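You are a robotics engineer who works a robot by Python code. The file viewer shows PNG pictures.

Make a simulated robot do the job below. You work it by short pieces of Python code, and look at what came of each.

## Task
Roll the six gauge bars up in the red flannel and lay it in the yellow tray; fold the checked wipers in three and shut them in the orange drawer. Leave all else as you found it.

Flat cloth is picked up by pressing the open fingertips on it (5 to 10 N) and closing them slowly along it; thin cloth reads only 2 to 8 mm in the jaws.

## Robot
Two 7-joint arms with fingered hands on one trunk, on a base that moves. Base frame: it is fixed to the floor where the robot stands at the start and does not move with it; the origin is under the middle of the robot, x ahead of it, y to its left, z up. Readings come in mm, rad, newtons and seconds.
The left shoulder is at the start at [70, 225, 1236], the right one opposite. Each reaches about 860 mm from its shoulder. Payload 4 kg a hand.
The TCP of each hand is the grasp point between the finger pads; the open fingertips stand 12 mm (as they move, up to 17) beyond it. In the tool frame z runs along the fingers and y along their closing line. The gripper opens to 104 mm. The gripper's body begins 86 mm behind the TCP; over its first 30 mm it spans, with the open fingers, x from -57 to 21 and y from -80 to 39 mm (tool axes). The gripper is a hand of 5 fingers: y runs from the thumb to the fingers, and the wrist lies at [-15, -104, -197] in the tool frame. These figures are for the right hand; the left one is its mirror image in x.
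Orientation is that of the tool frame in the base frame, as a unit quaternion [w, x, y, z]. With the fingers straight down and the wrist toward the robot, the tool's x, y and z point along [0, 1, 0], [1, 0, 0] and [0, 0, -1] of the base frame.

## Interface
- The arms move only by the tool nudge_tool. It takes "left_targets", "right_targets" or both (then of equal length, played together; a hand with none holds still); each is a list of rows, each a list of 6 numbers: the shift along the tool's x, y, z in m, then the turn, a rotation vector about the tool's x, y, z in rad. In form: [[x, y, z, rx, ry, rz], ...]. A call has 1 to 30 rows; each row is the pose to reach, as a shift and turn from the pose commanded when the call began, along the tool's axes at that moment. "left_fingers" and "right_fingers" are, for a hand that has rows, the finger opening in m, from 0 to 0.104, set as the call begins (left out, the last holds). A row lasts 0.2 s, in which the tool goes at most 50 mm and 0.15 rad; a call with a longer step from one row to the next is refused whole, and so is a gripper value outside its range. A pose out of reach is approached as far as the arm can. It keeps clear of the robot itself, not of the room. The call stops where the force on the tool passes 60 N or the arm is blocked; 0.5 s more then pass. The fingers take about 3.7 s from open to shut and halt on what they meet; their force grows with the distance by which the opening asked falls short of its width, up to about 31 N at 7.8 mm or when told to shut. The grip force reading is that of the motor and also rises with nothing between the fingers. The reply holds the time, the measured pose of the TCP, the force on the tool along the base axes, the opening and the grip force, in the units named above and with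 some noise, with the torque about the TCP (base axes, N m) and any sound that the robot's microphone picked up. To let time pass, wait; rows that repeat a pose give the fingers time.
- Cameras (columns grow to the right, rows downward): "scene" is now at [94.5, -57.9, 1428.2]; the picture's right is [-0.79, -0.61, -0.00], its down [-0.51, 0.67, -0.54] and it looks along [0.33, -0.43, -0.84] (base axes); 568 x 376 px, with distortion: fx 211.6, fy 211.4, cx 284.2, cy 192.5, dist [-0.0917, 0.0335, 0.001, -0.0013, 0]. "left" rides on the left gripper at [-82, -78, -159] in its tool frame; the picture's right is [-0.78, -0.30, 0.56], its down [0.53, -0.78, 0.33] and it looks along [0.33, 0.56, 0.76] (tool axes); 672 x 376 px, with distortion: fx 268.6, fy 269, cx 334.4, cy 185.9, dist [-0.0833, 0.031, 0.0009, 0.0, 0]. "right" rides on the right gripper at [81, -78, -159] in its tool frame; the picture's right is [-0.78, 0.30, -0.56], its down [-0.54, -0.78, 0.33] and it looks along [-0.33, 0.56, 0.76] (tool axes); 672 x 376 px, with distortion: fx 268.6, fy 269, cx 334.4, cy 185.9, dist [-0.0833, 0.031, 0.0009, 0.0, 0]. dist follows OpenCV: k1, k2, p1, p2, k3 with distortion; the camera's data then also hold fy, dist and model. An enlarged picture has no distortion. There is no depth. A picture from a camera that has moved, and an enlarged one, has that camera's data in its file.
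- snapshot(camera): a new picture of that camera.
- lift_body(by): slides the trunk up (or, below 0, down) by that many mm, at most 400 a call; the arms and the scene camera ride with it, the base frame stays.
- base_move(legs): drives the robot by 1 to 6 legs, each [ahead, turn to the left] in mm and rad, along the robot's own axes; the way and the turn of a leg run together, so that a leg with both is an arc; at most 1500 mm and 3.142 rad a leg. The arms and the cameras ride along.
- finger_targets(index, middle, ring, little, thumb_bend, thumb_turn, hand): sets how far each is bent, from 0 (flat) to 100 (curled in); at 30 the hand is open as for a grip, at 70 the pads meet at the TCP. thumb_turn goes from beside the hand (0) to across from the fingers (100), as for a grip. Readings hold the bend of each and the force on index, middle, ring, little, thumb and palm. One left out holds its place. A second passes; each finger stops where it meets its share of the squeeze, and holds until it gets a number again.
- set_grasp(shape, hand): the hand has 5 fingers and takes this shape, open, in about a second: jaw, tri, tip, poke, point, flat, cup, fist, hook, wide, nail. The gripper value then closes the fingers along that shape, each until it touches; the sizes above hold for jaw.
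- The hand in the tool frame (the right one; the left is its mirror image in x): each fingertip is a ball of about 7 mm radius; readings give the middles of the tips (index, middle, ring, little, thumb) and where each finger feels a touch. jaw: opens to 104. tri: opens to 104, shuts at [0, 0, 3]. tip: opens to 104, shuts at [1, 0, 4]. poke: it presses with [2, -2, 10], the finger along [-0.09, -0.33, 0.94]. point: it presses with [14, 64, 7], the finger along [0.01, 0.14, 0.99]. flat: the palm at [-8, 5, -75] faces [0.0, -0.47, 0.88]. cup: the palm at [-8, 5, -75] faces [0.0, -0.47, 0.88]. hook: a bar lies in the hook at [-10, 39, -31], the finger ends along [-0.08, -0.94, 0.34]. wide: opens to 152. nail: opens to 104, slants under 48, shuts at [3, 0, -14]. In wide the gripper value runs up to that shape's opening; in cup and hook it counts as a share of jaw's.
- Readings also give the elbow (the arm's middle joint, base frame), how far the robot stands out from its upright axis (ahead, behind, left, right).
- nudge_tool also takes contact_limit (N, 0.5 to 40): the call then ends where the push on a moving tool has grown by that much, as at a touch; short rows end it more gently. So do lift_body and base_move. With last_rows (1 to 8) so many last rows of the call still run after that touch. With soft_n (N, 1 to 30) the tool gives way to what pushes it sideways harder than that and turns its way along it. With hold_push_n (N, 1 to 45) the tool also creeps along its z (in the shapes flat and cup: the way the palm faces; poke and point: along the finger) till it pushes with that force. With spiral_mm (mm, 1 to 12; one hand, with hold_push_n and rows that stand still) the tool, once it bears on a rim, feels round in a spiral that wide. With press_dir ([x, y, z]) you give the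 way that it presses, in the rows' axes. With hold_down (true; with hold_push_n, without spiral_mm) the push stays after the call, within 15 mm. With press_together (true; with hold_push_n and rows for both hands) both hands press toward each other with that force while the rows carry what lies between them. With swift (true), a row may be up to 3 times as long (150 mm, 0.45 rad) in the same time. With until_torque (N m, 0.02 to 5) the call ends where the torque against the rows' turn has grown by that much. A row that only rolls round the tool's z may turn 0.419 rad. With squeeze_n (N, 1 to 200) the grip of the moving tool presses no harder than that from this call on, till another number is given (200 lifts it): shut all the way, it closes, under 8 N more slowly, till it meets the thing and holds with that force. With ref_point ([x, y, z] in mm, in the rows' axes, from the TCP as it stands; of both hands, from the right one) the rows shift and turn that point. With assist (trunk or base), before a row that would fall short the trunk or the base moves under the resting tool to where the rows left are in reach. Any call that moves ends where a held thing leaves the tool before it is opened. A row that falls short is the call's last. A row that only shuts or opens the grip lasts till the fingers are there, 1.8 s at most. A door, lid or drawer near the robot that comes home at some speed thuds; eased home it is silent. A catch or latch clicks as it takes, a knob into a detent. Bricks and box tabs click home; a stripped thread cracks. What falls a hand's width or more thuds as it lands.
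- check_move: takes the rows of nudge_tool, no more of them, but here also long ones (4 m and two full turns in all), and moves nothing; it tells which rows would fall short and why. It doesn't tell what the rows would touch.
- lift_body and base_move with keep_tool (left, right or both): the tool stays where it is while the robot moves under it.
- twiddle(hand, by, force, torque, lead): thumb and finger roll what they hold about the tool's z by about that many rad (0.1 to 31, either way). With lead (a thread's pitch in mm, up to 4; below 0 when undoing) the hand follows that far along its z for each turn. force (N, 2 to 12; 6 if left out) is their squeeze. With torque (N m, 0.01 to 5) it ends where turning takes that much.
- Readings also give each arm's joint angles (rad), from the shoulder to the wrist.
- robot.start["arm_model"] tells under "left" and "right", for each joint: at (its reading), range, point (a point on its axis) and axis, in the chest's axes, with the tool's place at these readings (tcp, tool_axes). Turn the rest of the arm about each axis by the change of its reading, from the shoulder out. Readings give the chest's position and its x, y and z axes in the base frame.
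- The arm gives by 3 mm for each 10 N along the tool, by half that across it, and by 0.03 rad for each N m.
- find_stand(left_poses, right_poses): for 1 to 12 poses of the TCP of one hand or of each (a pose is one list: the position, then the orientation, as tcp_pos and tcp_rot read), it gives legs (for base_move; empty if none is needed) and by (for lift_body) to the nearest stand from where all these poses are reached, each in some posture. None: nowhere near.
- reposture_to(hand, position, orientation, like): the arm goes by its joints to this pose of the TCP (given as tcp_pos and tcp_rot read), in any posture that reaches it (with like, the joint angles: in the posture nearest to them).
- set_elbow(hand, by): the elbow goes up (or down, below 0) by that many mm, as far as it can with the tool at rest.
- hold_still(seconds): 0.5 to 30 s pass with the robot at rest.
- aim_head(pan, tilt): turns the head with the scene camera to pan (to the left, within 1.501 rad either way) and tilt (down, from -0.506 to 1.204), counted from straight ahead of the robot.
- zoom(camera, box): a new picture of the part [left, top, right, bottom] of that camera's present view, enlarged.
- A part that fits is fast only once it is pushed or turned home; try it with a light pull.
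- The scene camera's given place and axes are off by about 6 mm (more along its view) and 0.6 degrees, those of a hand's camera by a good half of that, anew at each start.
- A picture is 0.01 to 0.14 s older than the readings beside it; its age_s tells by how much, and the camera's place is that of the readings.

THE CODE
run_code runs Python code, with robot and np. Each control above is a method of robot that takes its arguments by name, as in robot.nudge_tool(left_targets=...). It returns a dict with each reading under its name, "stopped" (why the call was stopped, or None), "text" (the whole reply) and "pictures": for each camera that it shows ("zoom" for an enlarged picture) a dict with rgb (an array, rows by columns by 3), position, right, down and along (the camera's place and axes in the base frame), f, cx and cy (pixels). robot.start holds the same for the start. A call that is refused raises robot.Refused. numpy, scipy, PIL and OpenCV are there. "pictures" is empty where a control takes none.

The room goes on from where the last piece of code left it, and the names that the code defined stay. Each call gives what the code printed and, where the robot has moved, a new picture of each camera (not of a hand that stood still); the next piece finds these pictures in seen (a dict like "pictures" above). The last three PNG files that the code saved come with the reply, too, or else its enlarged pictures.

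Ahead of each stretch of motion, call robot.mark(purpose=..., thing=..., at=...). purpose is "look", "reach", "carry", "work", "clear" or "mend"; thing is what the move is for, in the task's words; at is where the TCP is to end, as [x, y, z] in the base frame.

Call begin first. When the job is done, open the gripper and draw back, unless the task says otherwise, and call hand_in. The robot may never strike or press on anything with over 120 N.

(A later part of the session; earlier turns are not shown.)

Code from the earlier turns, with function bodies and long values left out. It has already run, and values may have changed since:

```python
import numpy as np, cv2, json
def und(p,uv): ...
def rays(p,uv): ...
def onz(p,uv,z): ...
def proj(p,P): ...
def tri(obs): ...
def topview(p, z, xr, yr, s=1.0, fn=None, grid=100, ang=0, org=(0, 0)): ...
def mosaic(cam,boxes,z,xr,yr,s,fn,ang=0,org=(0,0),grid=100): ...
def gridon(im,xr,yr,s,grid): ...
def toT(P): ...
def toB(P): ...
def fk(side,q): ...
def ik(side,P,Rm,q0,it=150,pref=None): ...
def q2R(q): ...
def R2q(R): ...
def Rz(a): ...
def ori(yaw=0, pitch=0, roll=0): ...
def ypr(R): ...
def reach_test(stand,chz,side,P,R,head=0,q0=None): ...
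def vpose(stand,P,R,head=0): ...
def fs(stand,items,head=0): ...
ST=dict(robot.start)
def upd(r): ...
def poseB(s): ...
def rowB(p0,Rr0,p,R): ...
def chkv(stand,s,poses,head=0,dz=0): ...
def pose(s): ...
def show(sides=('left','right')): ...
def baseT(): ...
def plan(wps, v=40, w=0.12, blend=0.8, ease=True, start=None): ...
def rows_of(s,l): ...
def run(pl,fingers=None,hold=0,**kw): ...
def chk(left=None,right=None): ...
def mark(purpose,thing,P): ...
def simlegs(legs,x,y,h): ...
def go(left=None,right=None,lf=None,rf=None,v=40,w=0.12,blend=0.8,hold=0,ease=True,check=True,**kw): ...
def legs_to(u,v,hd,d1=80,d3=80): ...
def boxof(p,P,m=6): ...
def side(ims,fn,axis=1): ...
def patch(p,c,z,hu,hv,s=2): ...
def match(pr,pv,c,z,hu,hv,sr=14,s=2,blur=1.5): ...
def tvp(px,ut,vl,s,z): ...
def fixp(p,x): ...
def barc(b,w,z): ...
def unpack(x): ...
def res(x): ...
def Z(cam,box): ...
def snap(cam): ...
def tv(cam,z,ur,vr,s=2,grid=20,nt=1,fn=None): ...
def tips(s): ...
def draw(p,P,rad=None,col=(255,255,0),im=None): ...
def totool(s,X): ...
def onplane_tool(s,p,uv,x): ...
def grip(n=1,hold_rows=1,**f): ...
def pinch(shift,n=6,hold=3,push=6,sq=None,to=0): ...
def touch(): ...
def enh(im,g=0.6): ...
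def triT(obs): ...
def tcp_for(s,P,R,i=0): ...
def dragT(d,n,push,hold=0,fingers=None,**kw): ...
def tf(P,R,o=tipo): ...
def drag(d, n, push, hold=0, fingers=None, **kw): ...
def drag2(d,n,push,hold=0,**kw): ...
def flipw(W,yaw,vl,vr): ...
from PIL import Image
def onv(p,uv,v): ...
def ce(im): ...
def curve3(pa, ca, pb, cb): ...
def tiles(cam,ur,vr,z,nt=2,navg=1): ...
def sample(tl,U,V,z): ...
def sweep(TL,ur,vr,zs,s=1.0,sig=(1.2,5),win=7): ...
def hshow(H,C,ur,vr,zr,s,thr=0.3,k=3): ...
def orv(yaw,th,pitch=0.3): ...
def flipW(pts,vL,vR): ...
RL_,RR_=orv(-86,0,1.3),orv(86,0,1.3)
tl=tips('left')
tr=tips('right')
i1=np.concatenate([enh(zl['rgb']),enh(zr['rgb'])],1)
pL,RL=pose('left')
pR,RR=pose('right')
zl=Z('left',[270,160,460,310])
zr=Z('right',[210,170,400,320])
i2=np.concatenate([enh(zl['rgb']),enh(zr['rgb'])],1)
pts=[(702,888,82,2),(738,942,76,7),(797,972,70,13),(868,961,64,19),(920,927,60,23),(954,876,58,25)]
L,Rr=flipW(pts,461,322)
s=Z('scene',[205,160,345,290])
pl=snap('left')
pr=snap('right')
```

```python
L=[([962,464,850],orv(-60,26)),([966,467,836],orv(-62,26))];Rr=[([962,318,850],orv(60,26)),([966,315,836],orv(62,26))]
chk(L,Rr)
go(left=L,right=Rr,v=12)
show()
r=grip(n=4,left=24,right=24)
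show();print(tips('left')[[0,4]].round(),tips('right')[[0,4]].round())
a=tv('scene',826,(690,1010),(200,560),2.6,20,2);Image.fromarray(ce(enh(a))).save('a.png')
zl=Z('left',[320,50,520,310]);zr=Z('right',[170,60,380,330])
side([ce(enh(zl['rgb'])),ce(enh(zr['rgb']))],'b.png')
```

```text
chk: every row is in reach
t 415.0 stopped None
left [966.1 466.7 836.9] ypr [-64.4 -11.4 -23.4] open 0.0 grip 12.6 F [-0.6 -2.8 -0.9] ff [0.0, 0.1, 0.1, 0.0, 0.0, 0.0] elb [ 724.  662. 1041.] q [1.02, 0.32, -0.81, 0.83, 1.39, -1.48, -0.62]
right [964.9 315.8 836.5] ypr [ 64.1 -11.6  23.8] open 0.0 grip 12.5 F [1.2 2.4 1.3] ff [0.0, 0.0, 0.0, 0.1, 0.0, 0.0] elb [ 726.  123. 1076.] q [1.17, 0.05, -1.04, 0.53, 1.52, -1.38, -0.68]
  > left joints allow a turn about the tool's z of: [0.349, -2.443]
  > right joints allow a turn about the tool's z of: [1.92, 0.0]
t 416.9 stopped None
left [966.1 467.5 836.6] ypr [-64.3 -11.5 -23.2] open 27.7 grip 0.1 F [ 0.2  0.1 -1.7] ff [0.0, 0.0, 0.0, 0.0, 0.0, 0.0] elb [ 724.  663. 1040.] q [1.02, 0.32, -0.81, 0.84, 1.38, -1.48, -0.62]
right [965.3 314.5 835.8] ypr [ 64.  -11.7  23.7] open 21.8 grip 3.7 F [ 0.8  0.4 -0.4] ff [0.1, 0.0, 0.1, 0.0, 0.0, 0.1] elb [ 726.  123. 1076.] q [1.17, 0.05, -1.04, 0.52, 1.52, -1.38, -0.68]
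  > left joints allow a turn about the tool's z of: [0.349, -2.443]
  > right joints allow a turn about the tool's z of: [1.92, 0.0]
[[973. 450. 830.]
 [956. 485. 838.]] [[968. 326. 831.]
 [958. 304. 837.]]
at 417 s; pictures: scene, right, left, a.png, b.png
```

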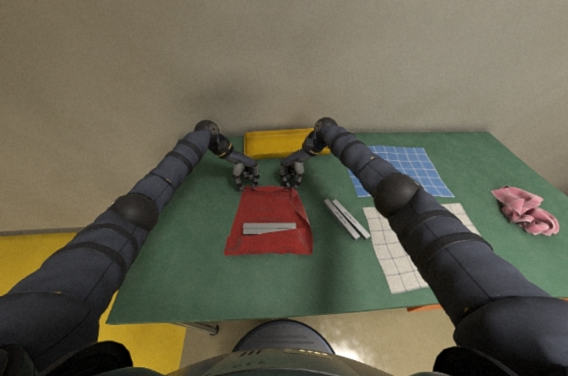

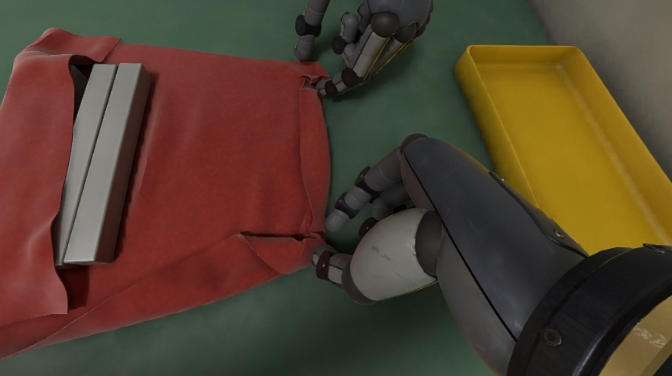

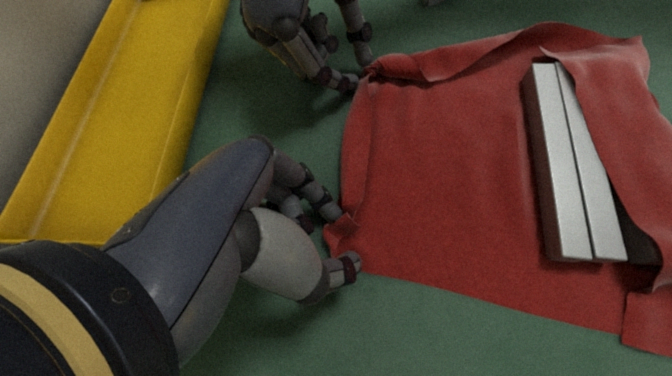

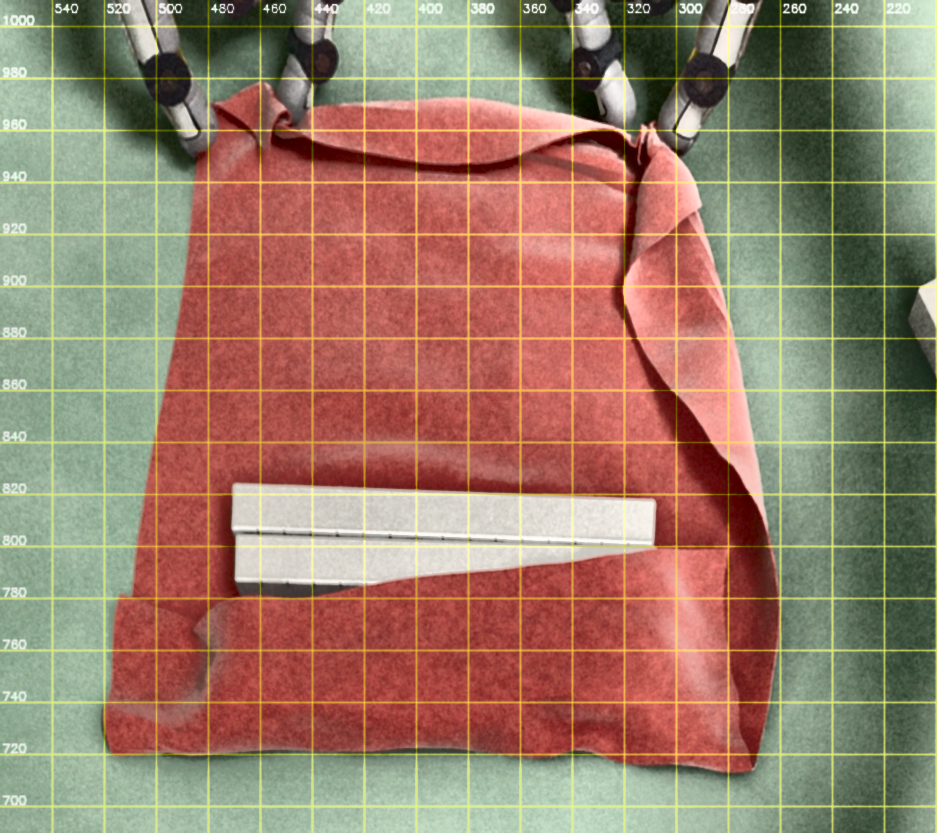

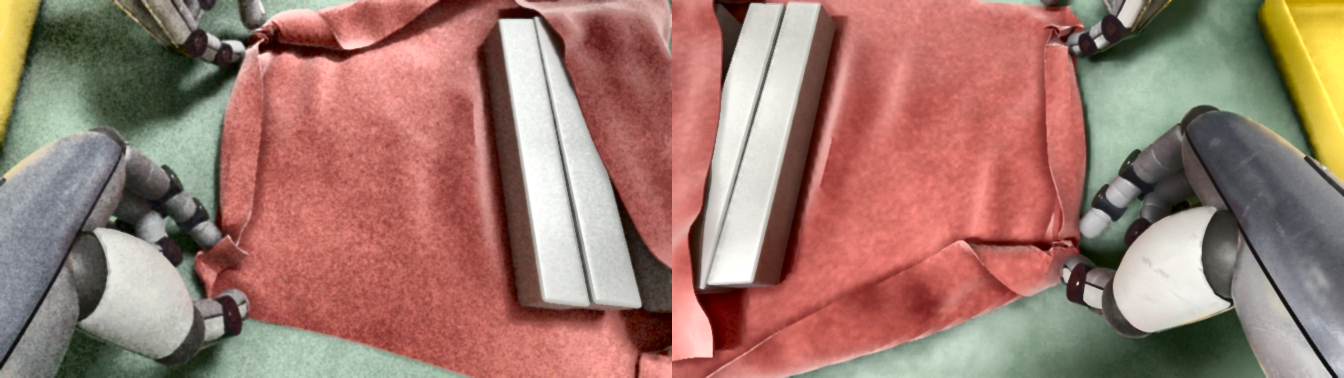

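```python
RL_=orv(-62,0,12);RR_=orv(72,0,-12)
PL=np.array([943,476,836.])-RL_@np.array([0,-19,3.])
PR=np.array([882,338,842.])-RR_@np.array([0,42,3.5])
L=[([966,468,862],orv(-62,18)),(PL+[4,0,22],orv(-62,5,8)),(PL,RL_)]
Rr=[([965,314,872],orv(64,18)),(PR+[15,0,30],orv(70,4,-8)),(PR,RR_)]
chk(L,Rr)
go(left=L,right=Rr,rf=70,v=15,w=0.1)
r=upd(robot.nudge_tool(left_targets=[[0]*6]*4,hold_push_n=5,press_dir=[float(x) for x in RL_.T@[0,0,-1.]]))
show();print(tips('left')[[0,4]].round(),tips('right')[[0,4]].round())
zl=Z('left',[260,20,520,290]);zr=Z('right',[190,110,420,350])
side([ce(enh(zl['rgb'])),ce(enh(zr['rgb']))],'b.png')
```

```text
chk: every row is in reach
t 421.1 stopped None
left [951.  460.7 834.9] ypr [-62.   11.7  -0.2] open 25.0 grip 10.0 F [1.7 0.4 0.2] ff [0.0, 0.1, 0.1, 0.0, 0.0, 0.0] elb [632. 750. 980.] q [0.64, 0.59, -0.7, 1.51, 1.28, -0.97, -0.62]
right [869.3 299.6 853.7] ypr [ 72.3 -11.7   0. ] open 69.8 grip 0.1 F [ 0.2 -1.3 -0.1] ff [0.0, 0.1, 0.1, 0.0, 0.1, 0.0] elb [ 673.   -9. 1046.] q [1.03, 0.47, -1.21, 1.6, 1.23, -1.25, -0.31]
  > left joints allow a turn about the tool's z of: [2.443, -2.618]
[[957. 450. 836.]
 [944. 472. 832.]] [[882. 337. 841.]
 [857. 259. 860.]]
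at 421 s; pictures: scene, right, left, b.png
```

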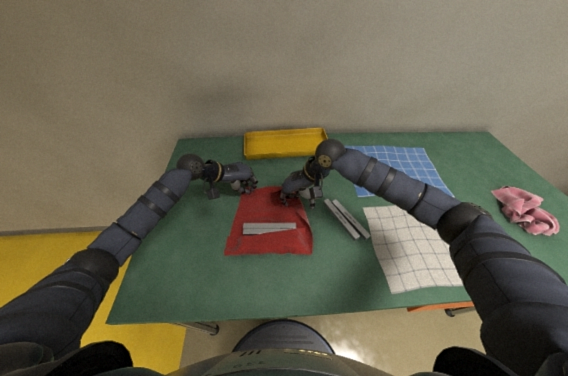

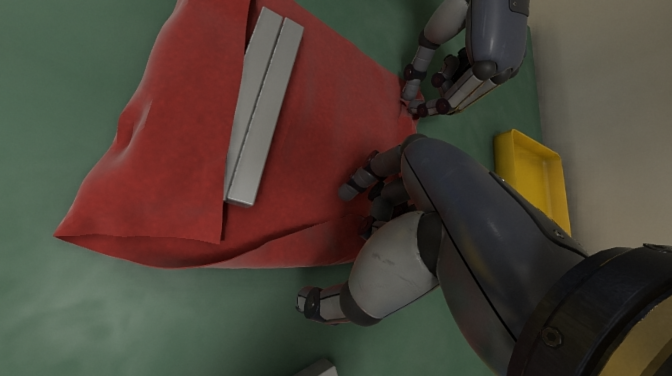

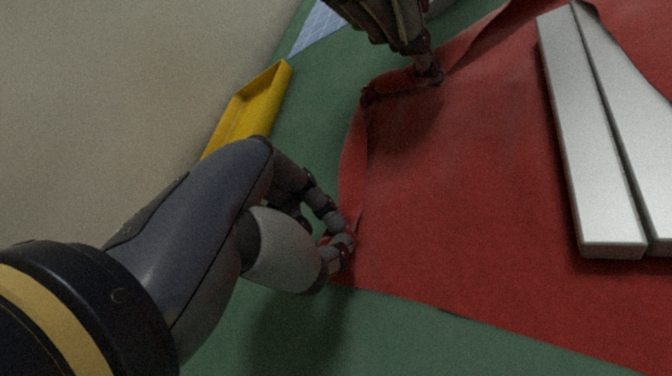

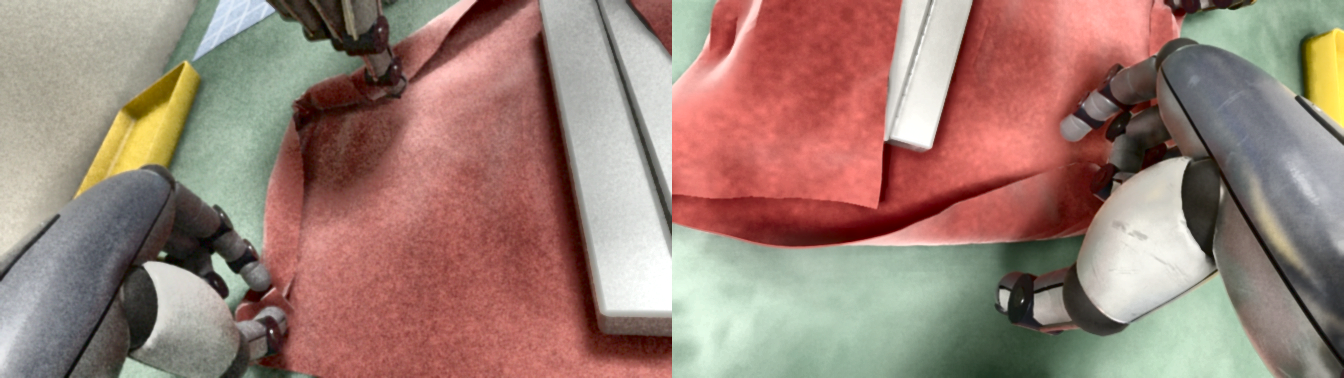

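```python
r=upd(robot.nudge_tool(left_targets=[[0]*6]*6,hold_push_n=5,press_dir=[float(x) for x in RL_.T@[0,0,-1.]]))
show(['left']);print(tips('left')[[0,4]].round(1))
p,R=pose('right');o=p-tips('right')[0]
path=[[880,333,829.5],[888,300,829.5],[910,262,829.5],[938,232,829.5]]
go(right=[(np.array(x)+o,None) for x in path],v=12,blend=0.5)
show(['right']);print(tips('right')[[0,4]].round(1))
a=tv('scene',826,(690,1010),(180,540),2.6,20,1);Image.fromarray(ce(enh(a))).save('a.png')
zl=Z('left',[260,20,520,290]);zr=Z('right',[190,40,460,300])
side([ce(enh(zl['rgb'])),ce(enh(zr['rgb']))],'b.png')
```

```text
t 423.6 stopped None
left [951.2 459.3 836.7] ypr [-62.   11.9  -0.2] open 24.6 grip 0.0 F [ 1.9 -0.5  4.4] ff [0.0, 0.1, 0.0, 0.0, 4.6, 0.0] elb [632. 750. 980.] q [0.64, 0.59, -0.7, 1.51, 1.28, -0.97, -0.62]
  > left joints allow a turn about the tool's z of: [2.443, -2.618]
[[959.9 442.5 836.6]
 [942.2 476.2 830. ]]
t 426.6 stopped None
right [926.3 194.1 842.8] ypr [ 72.3 -11.5  -0.1] open 69.8 grip 0.1 F [ 0.6 -0.2 -0.1] ff [0.0, 0.0, 0.1, 0.0, 0.0, 0.1] elb [ 662.  -39. 1061.] q [1.05, 0.58, -1.15, 1.36, 1.4, -1.23, -0.67]
  > right joints allow a turn about the tool's z of: [3.665, -1.396]
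[[938.6 232.  830.4]
 [913.6 153.2 849. ]]
at 427 s; pictures: scene, right, left, a.png, b.png
```

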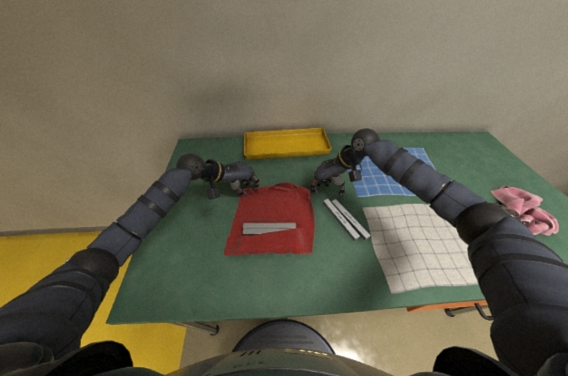

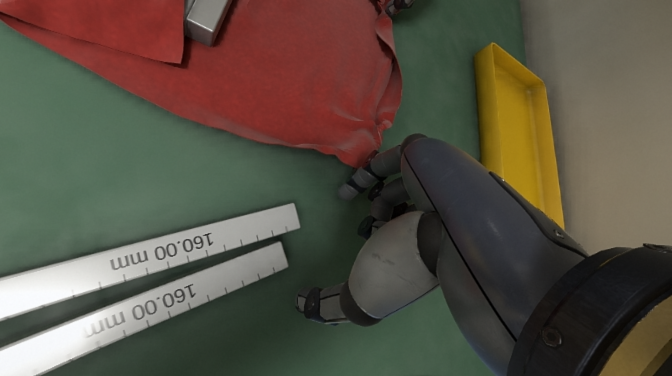

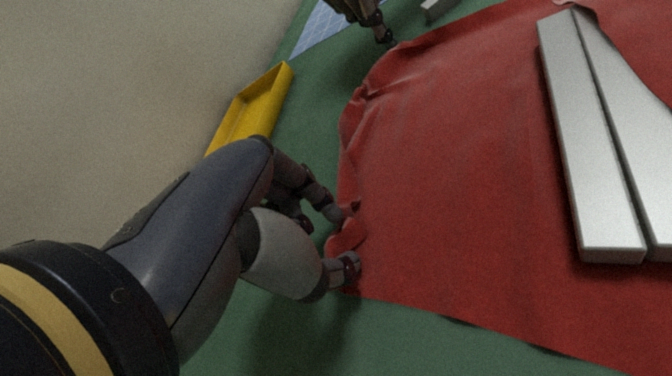

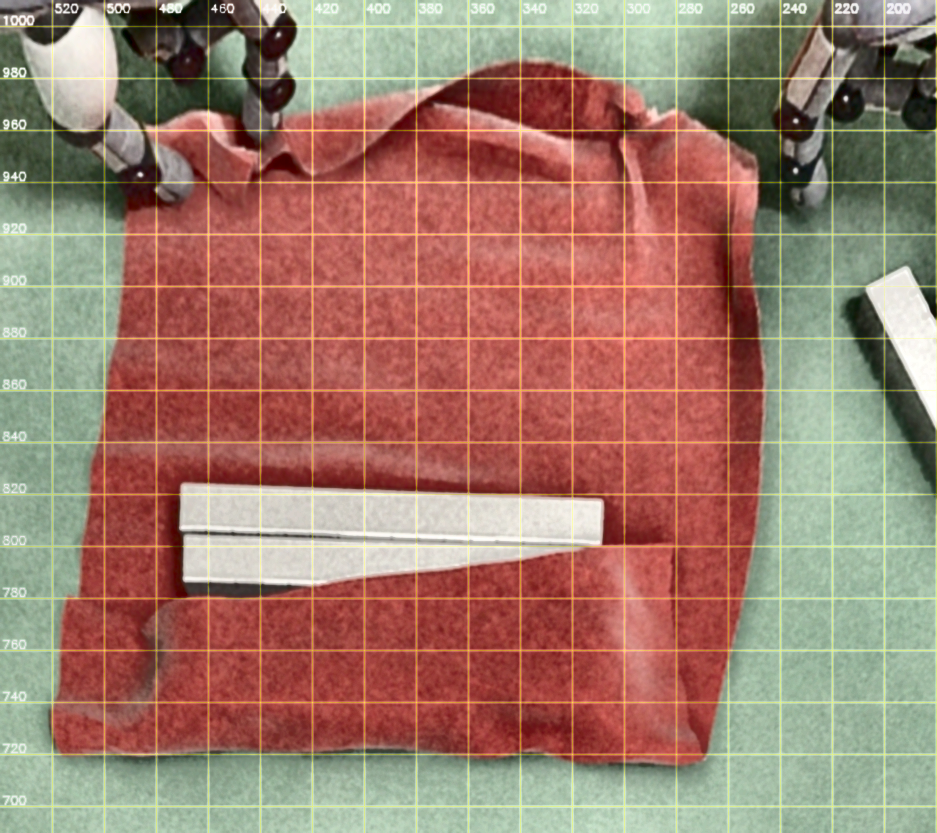

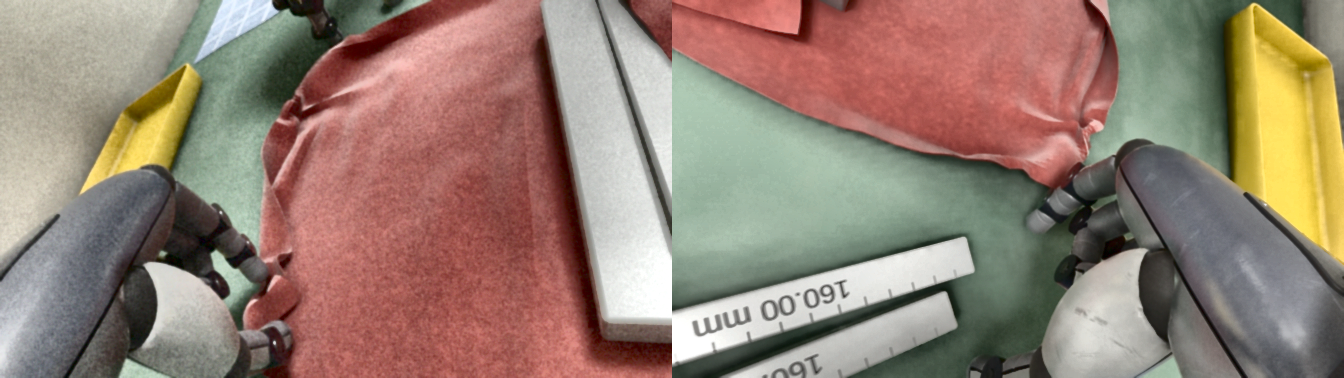

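```python
a=tv('scene',839,(720,920),(60,260),4,20,1);b=tv('right',839,(720,920),(60,260),4,20,1);side([enh(a),enh(b)],'a.png')
a=tv('scene',840,(700,840),(260,540),3.5,20,1);b=tv('left',840,(700,840),(260,540),3.5,20,1);side([enh(a),enh(b)],'b.png',0)
```

```text
at 427 s; pictures: a.png, b.png
```

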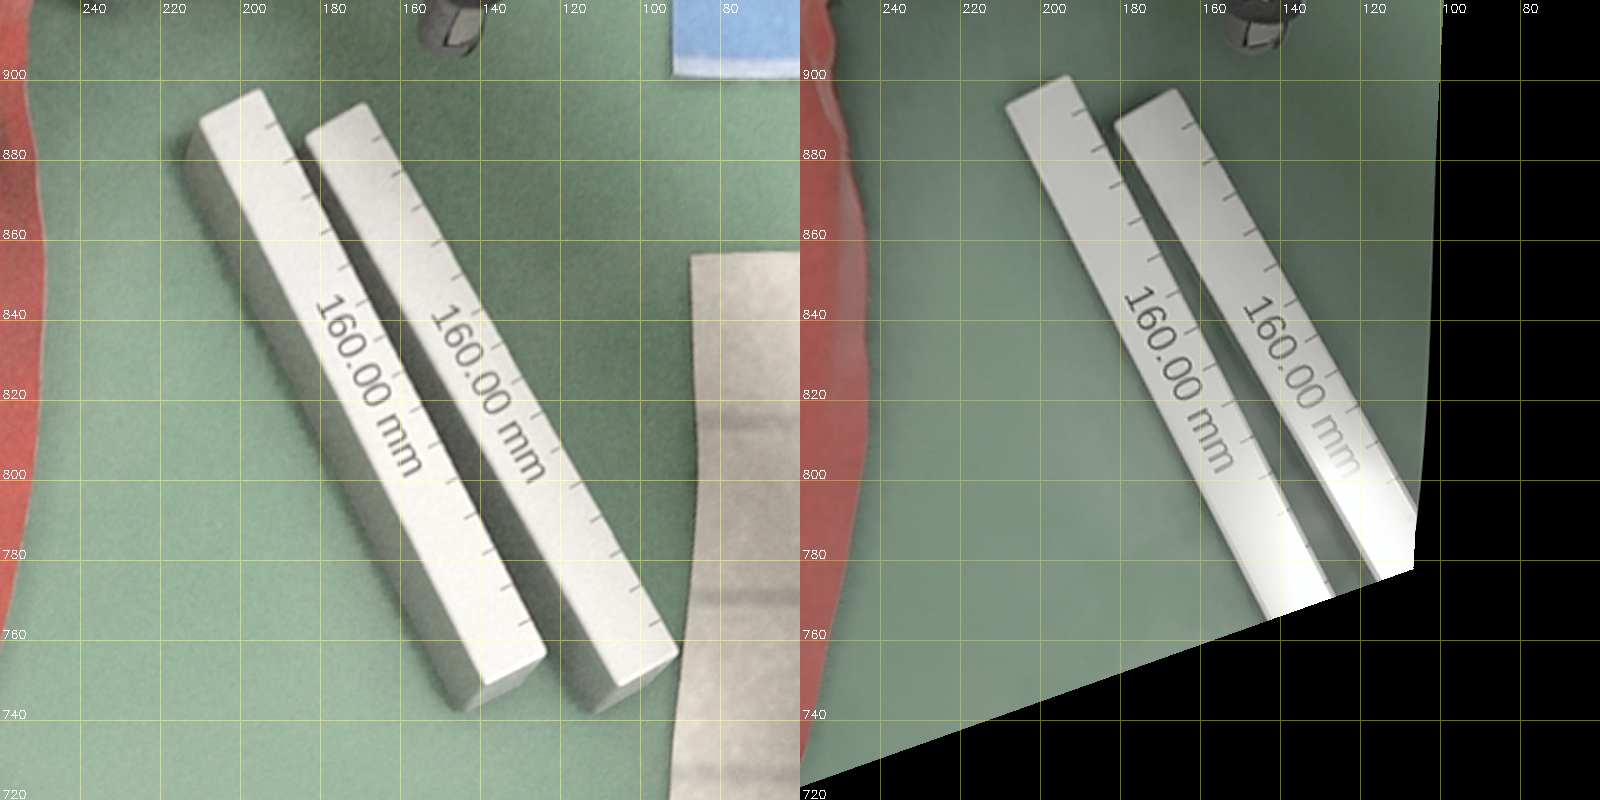

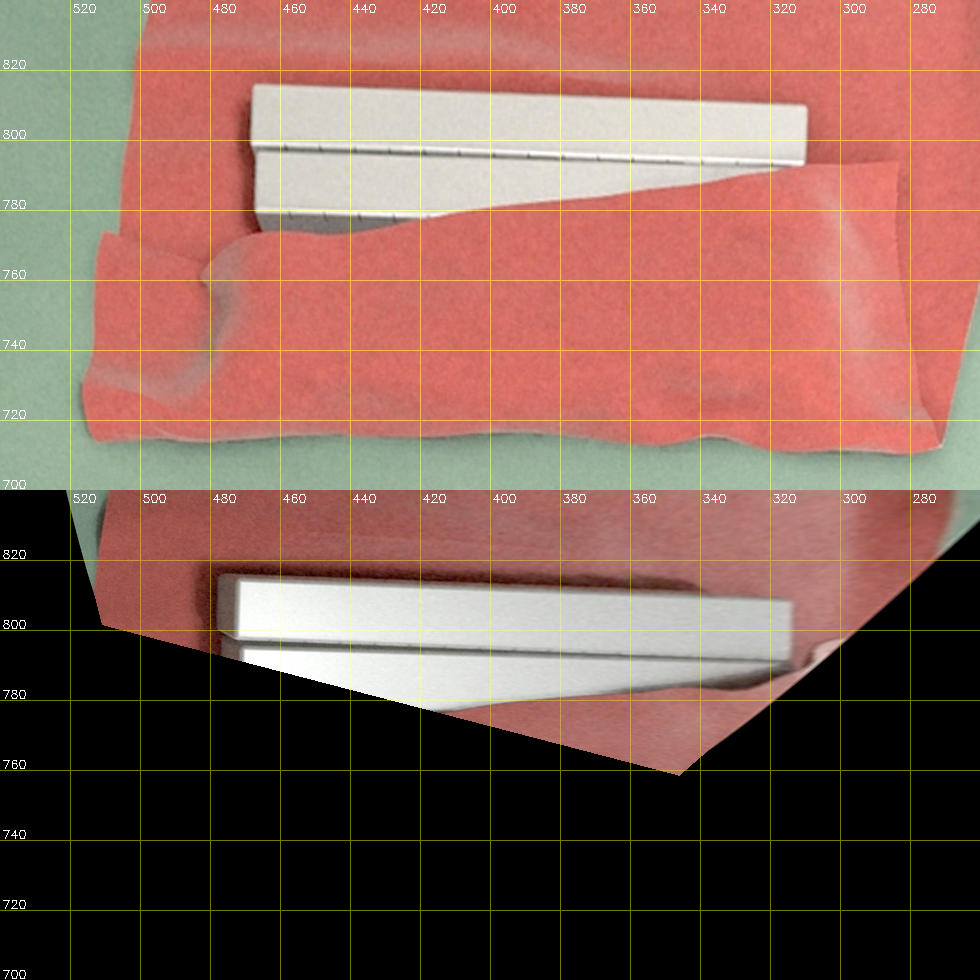

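```python
mark('mend','two fallen gauge bars',[823,152,834])
RL_=orv(-62,0,12);Rb=ori(-62,0,0)
pL,_=pose('left');pR,RR=pose('right')
oL=pL-tips('left')[4]
L=[(pL+[0,3,25],RL_),(np.array([870,430,885.])+oL,RL_),(np.array([782,356,872.])+oL,RL_),(np.array([779,352,852.])+oL,RL_)]
Rr=[(pR+[-3,0,30],orv(62,0,-8)),([880,170,905],ori(10,0,0)),([835,150,905],ori(-45,0,0)),([823,150,900],Rb)]
chk(L,Rr)
go(left=L,right=Rr,v=30,w=0.14)
upd(robot.set_grasp(shape='jaw',hand='right'))
r=upd(robot.nudge_tool(left_targets=[[0]*6]*4,hold_push_n=2,press_dir=[float(x) for x in RL_.T@[0,0,-1.]]))
show();print(tips('left')[[0,4]].round(1))
pL,_=pose('left')
go(left=[(pL+[-30,0,0],None)],right=[([823,151,885],Rb)],rf=62,v=6)
show();print(tips('left')[[0,4]].round(1))
a=tv('scene',840,(680,840),(260,540),3.5,20,1);Image.fromarray(ce(enh(a))).save('a.png')
zl=Z('left',[260,100,520,330]);zr=Z('right',[190,110,460,370])
side([ce(enh(zl['rgb'])),enh(zr['rgb'])],'b.png')
```

```text
chk: every row is in reach
t 432.8 stopped None
left [788.1 335.9 855.3] ypr [-62.   11.8  -0.2] open 24.6 grip 0.1 F [0.4 0.4 1.1] ff [0.0, 0.1, 0.0, 0.0, 0.1, 0.1] elb [588. 727. 935.] q [0.44, 0.51, -0.86, 2.08, 0.7, -1.07, 0.02]
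right [823.2 150.6 900.1] ypr [-61.9   0.2  -0. ] open 94.8 grip 0.0 F [0.3 0.1 0. ] ff [0.0, 0.1, 0.0, 0.0, 0.0, 0.0] elb [ 670.  -60. 1113.] q [1.26, 0.65, -1.54, 2.04, 0.82, -2.01, 2.32]
  > left joints allow a turn about the tool's z of: [2.967, -1.571]
[[796.8 319.2 855.2]
 [779.2 352.8 848.6]]
t 434.8 stopped None
left [758.2 335.8 855.3] ypr [-62.   11.8  -0.2] open 24.6 grip 0.1 F [1.3 0.7 0.1] ff [0.0, 0.0, 0.1, 0.1, 0.0, 0.0] elb [572. 733. 929.] q [0.39, 0.52, -0.87, 2.17, 0.63, -1.09, 0.07]
right [822.9 150.9 885.2] ypr [-61.9   0.3  -0. ] open 62.8 grip 0.0 F [ 0.2 -1.4  0. ] ff [0.0, 0.1, 0.0, 0.1, 0.0, 0.0] elb [ 682.  -56. 1152.] q [1.42, 0.64, -1.78, 2.02, 0.92, -1.87, 2.44]
  > left joints allow a turn about the tool's z of: [2.618, -1.396]
  > right joints allow a turn about the tool's z of: [0.698, -1.92]
[[766.8 319.  855.2]
 [749.2 352.7 848.6]]
at 435 s; pictures: scene, right, left, a.png, b.png
```

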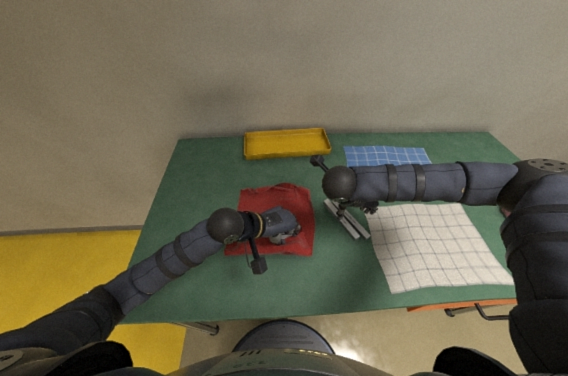

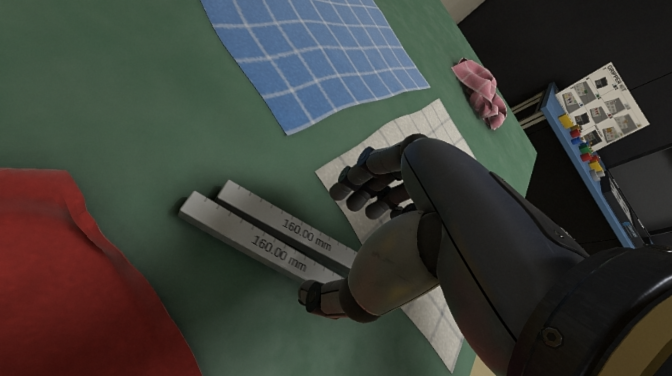

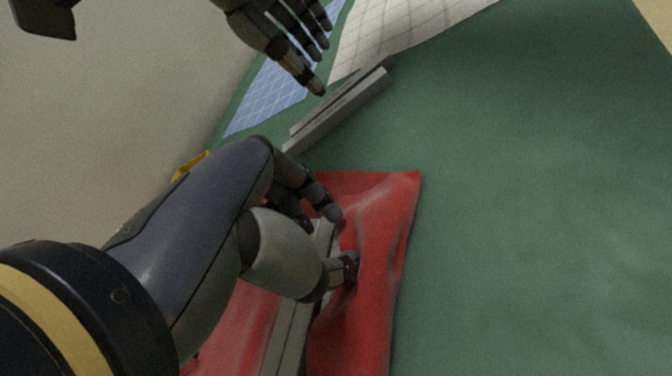

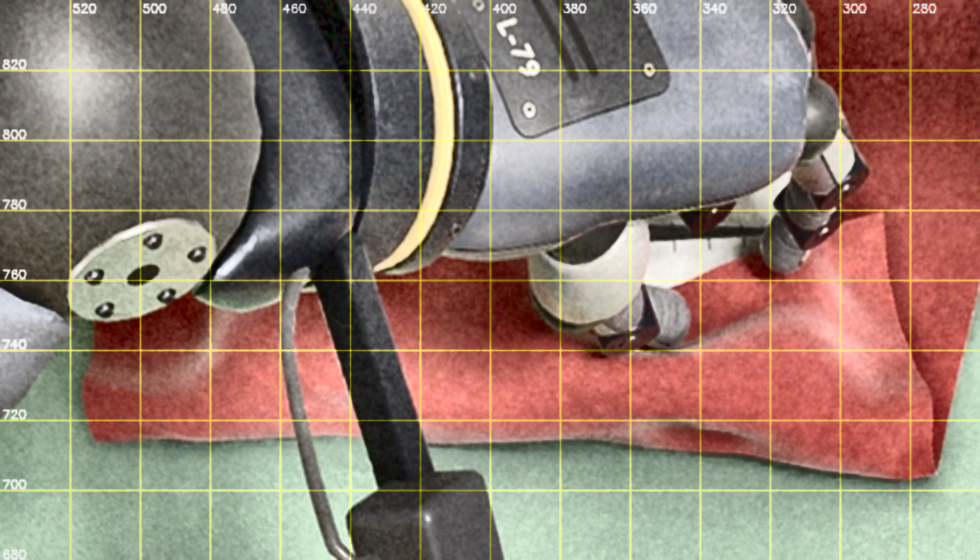

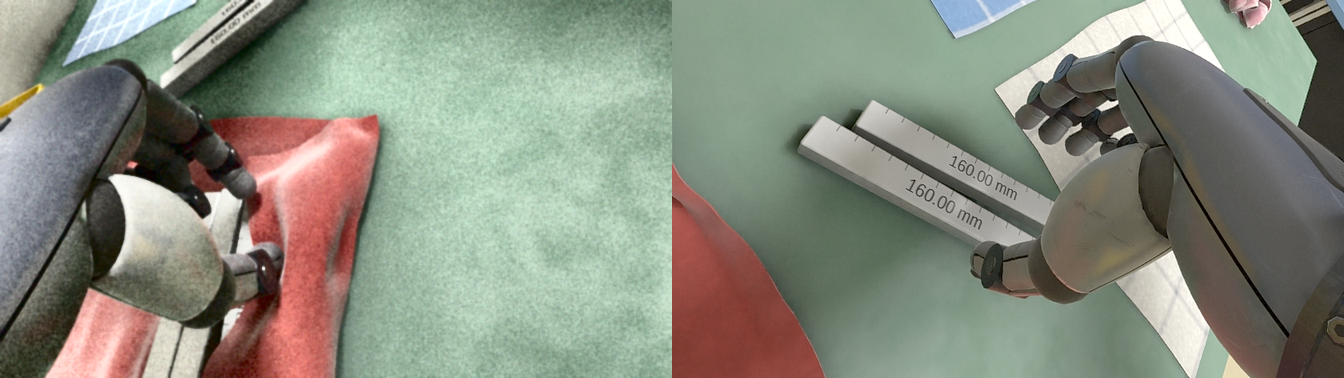

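```python
pL,_=pose('left')
L=[(pL+[0,0,30],RL_),([770,520,905],orv(-68,0,5)),([770,590,905],orv(-72,0,1))]
Rr=[([823,151,875],Rb),([823,151,848],Rb),([823,151,835],Rb)]
chk(L,Rr)
go(left=L,right=Rr,v=35)
r=upd(robot.nudge_tool(right_targets=[[0]*6]*7,right_fingers=0.010,squeeze_n=20))
show();print(tips('right').round(1),ST['right_touch'])
zr=Z('right',[130,60,460,370]);Image.fromarray(enh(zr['rgb'])).save('b.png')
a=tv('scene',840,(680,840),(260,540),3.5,20,1);Image.fromarray(ce(enh(a))).save('a.png')
```

```text
chk: every row is in reach
t 443.6 stopped None
left [769.4 590.  904.7] ypr [-71.8   1.3   0.2] open 24.6 grip 0.0 F [ 0.2 -0.1 -0.5] ff [0.0, 0.1, 0.1, 0.0, 0.0, 0.0] elb [ 510.  896. 1099.] q [0.33, 1.26, -0.51, 2.15, 1.59, -1.02, -0.6]
right [822.8 151.2 834.5] ypr [-61.9  -0.4  -0.2] open 26.9 grip 20.0 F [ 0.9 -0.5 -1.1] ff [10.2, 6.0, 3.2, 0.0, 19.3, 0.0] elb [ 682.  -49. 1128.] q [1.35, 0.61, -1.84, 1.95, 0.84, -1.78, 2.46]
  > right joints allow a turn about the tool's z of: [0.698, -1.92]
[[838.5 137.  830.9]
 [824.2 128.4 830.6]
 [808.7 120.8 834.2]
 [792.4 116.7 846.6]
 [809.9 172.6 832. ]] [[6.7, 15.8, 4.3], [-9.8, 16.2, 4.3], [-27.2, 14.6, 0.1], None, [-1.3, -20.2, 2.7]]
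at 444 s; pictures: scene, right, left, b.png, a.png
```

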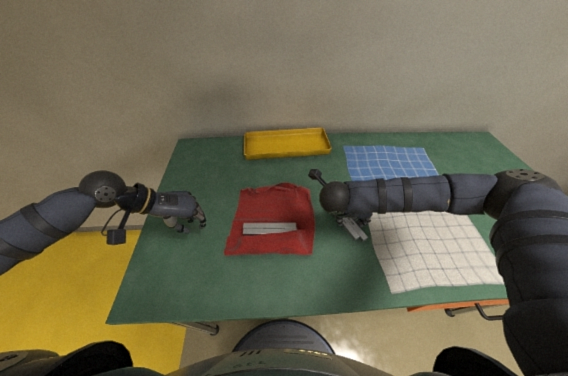

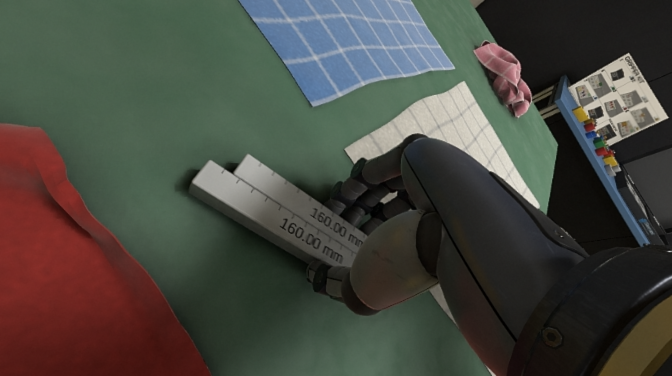

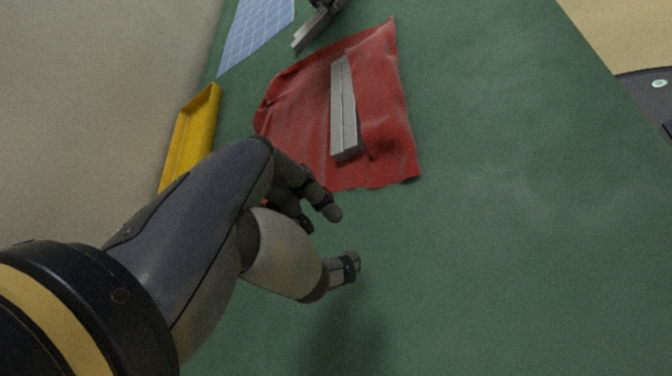

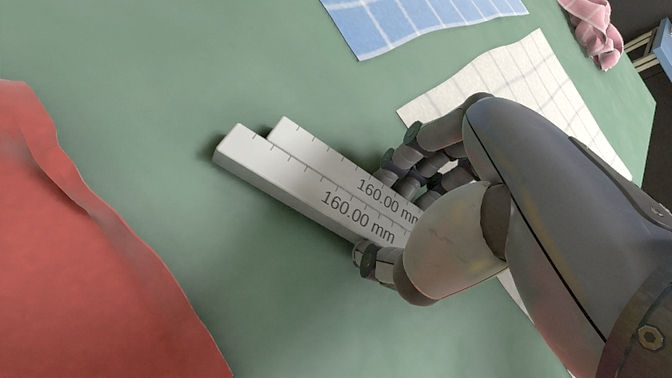

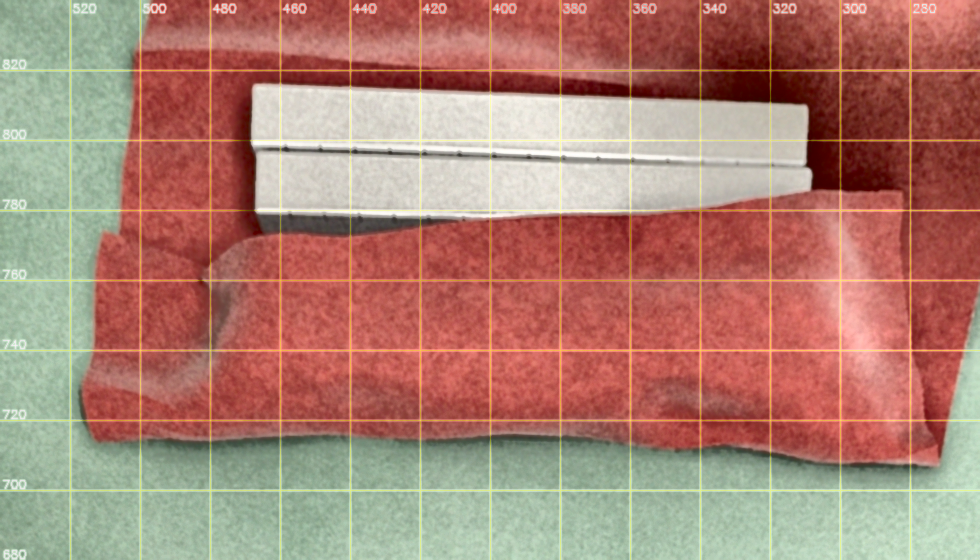

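```python
t0=tv('right',839,(720,920),(60,260),4,20,1)
p0,R0_=pose('right')
mark('mend','two fallen gauge bars onto the flannel',[797,384,853])
W=[(p0+[0,0,40],None),([822,200,900],ori(-48,0,0)),([812,360,895],ori(-8,0,0)),([810,384,872],ori(-2,0,0))]
chk(None,W)
go(right=W,v=[18,25,30,15],w=0.12)
show(['right']);print(ST['right_touch'])
p1,R1_=pose('right')
t1=tv('right',839+p1[2]-p0[2],(740,860),(290,500),4,10,1);t2=tv('left',839+p1[2]-p0[2],(740,860),(290,500),4,10,1)
Image.fromarray(enh(t0)).save('a.png');side([enh(t1),enh(t2)],'b.png',0)
```

```text
chk: every row is in reach
t 449.9 stopped None
right [811.1 383.9 871.2] ypr [-2.3 -0.1  0.2] open 26.1 grip 20.1 F [-1.1 -0.9 -2.7] ff [10.3, 6.0, 2.7, 0.0, 18.9, 0.0] elb [ 739.   74. 1150.] q [1.45, 0.2, -1.87, 1.95, 0.71, -1.5, 1.89]
  > right joints allow a turn about the tool's z of: [1.396, -1.222]
[[5.6, 16.3, 4.1], [-9.7, 16.1, 3.5], [-26.9, 14.9, -0.6], None, [0.9, -19.6, 3.6]]
at 450 s; pictures: scene, right, a.png, b.png
```

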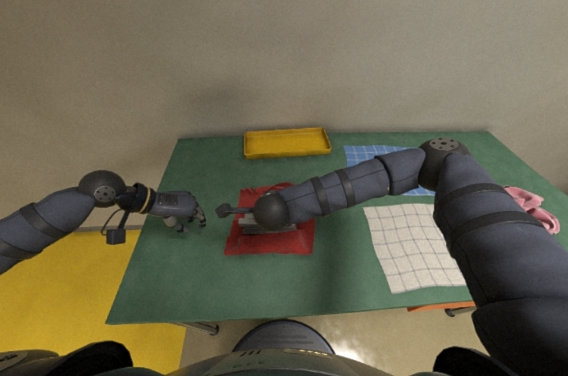

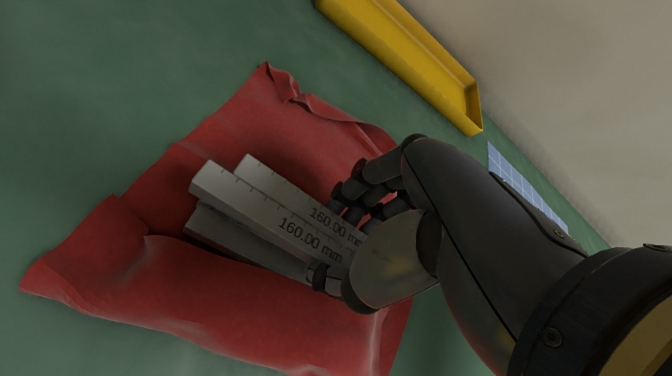

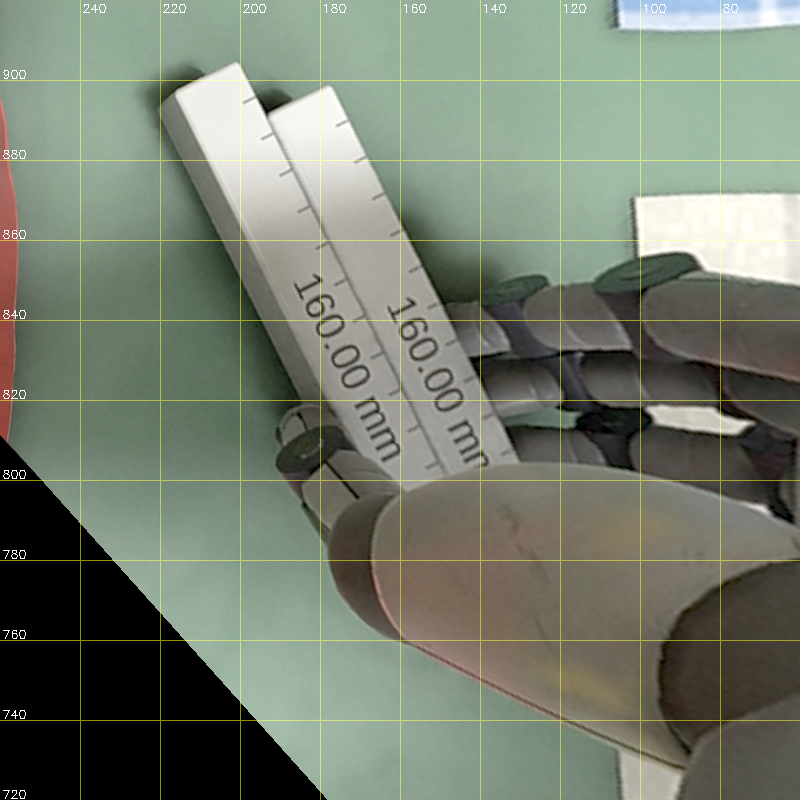

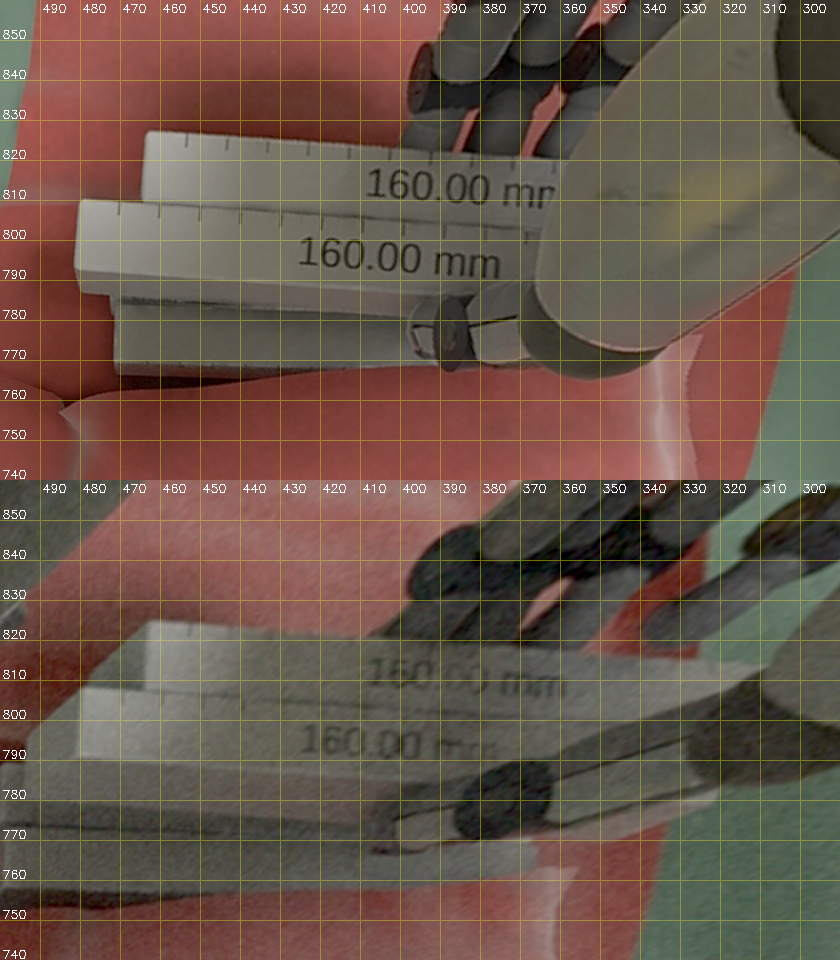

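```python
Rp=ori(-0.6,0,0)
go(right=[([813,378,854],Rp),([802,377.5,853.7],Rp)],v=[8,5],blend=0.4)
r=go(right=[([802,377.5,848],Rp)],v=2,ease=False,contact_limit=5)
show(['right'])
r=grip(n=3,right=44)
p,R=pose('right')
show(['right'])
zl=Z('left',[300,30,440,200]);i1=enh(zl['rgb'])
go(right=[(p+[0,0,45],None),([790,330,910],ori(30,0,0))],v=[15,30],w=0.14)
a=tv('scene',857,(680,840),(260,540),3.5,20,1);Image.fromarray(ce(enh(a))).save('a.png')
zl=Z('left',[300,30,440,200]);side([i1,enh(zl['rgb'])],'b.png')
```

```text
t 455.7 stopped stopped in row 4 (right hand): the force on the tool changed by as much as was asked; the commanded pose now lies on the row's line, as far along as the tool got
right [802.4 377.8 853. ] ypr [-0.8  0.1 -0.1] open 26.5 grip 19.7 F [ 1.8 -0.2  0.4] ff [10.2, 6.0, 2.7, 0.0, 18.8, 0.0] elb [ 738.   71. 1142.] q [1.43, 0.21, -1.92, 1.97, 0.65, -1.47, 1.91]
  > right joints allow a turn about the tool's z of: [1.396, -1.396]
  > stopped in row 4 (right hand): the force on the tool changed by as much as was asked; the commanded pose now lies on the row's line, as far along as the tool got
t 457.3 stopped None
right [802.4 377.8 852.4] ypr [-0.8  0.1 -0.1] open 43.3 grip 0.1 F [ 1.9 -0.5 -1.1] ff [0.0, 0.0, 0.0, 0.1, 0.0, 0.0] elb [ 738.   71. 1142.] q [1.43, 0.21, -1.92, 1.97, 0.65, -1.47, 1.91]
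  > right joints allow a turn about the tool's z of: [1.396, -1.396]
at 460 s; pictures: scene, right, a.png, b.png
```

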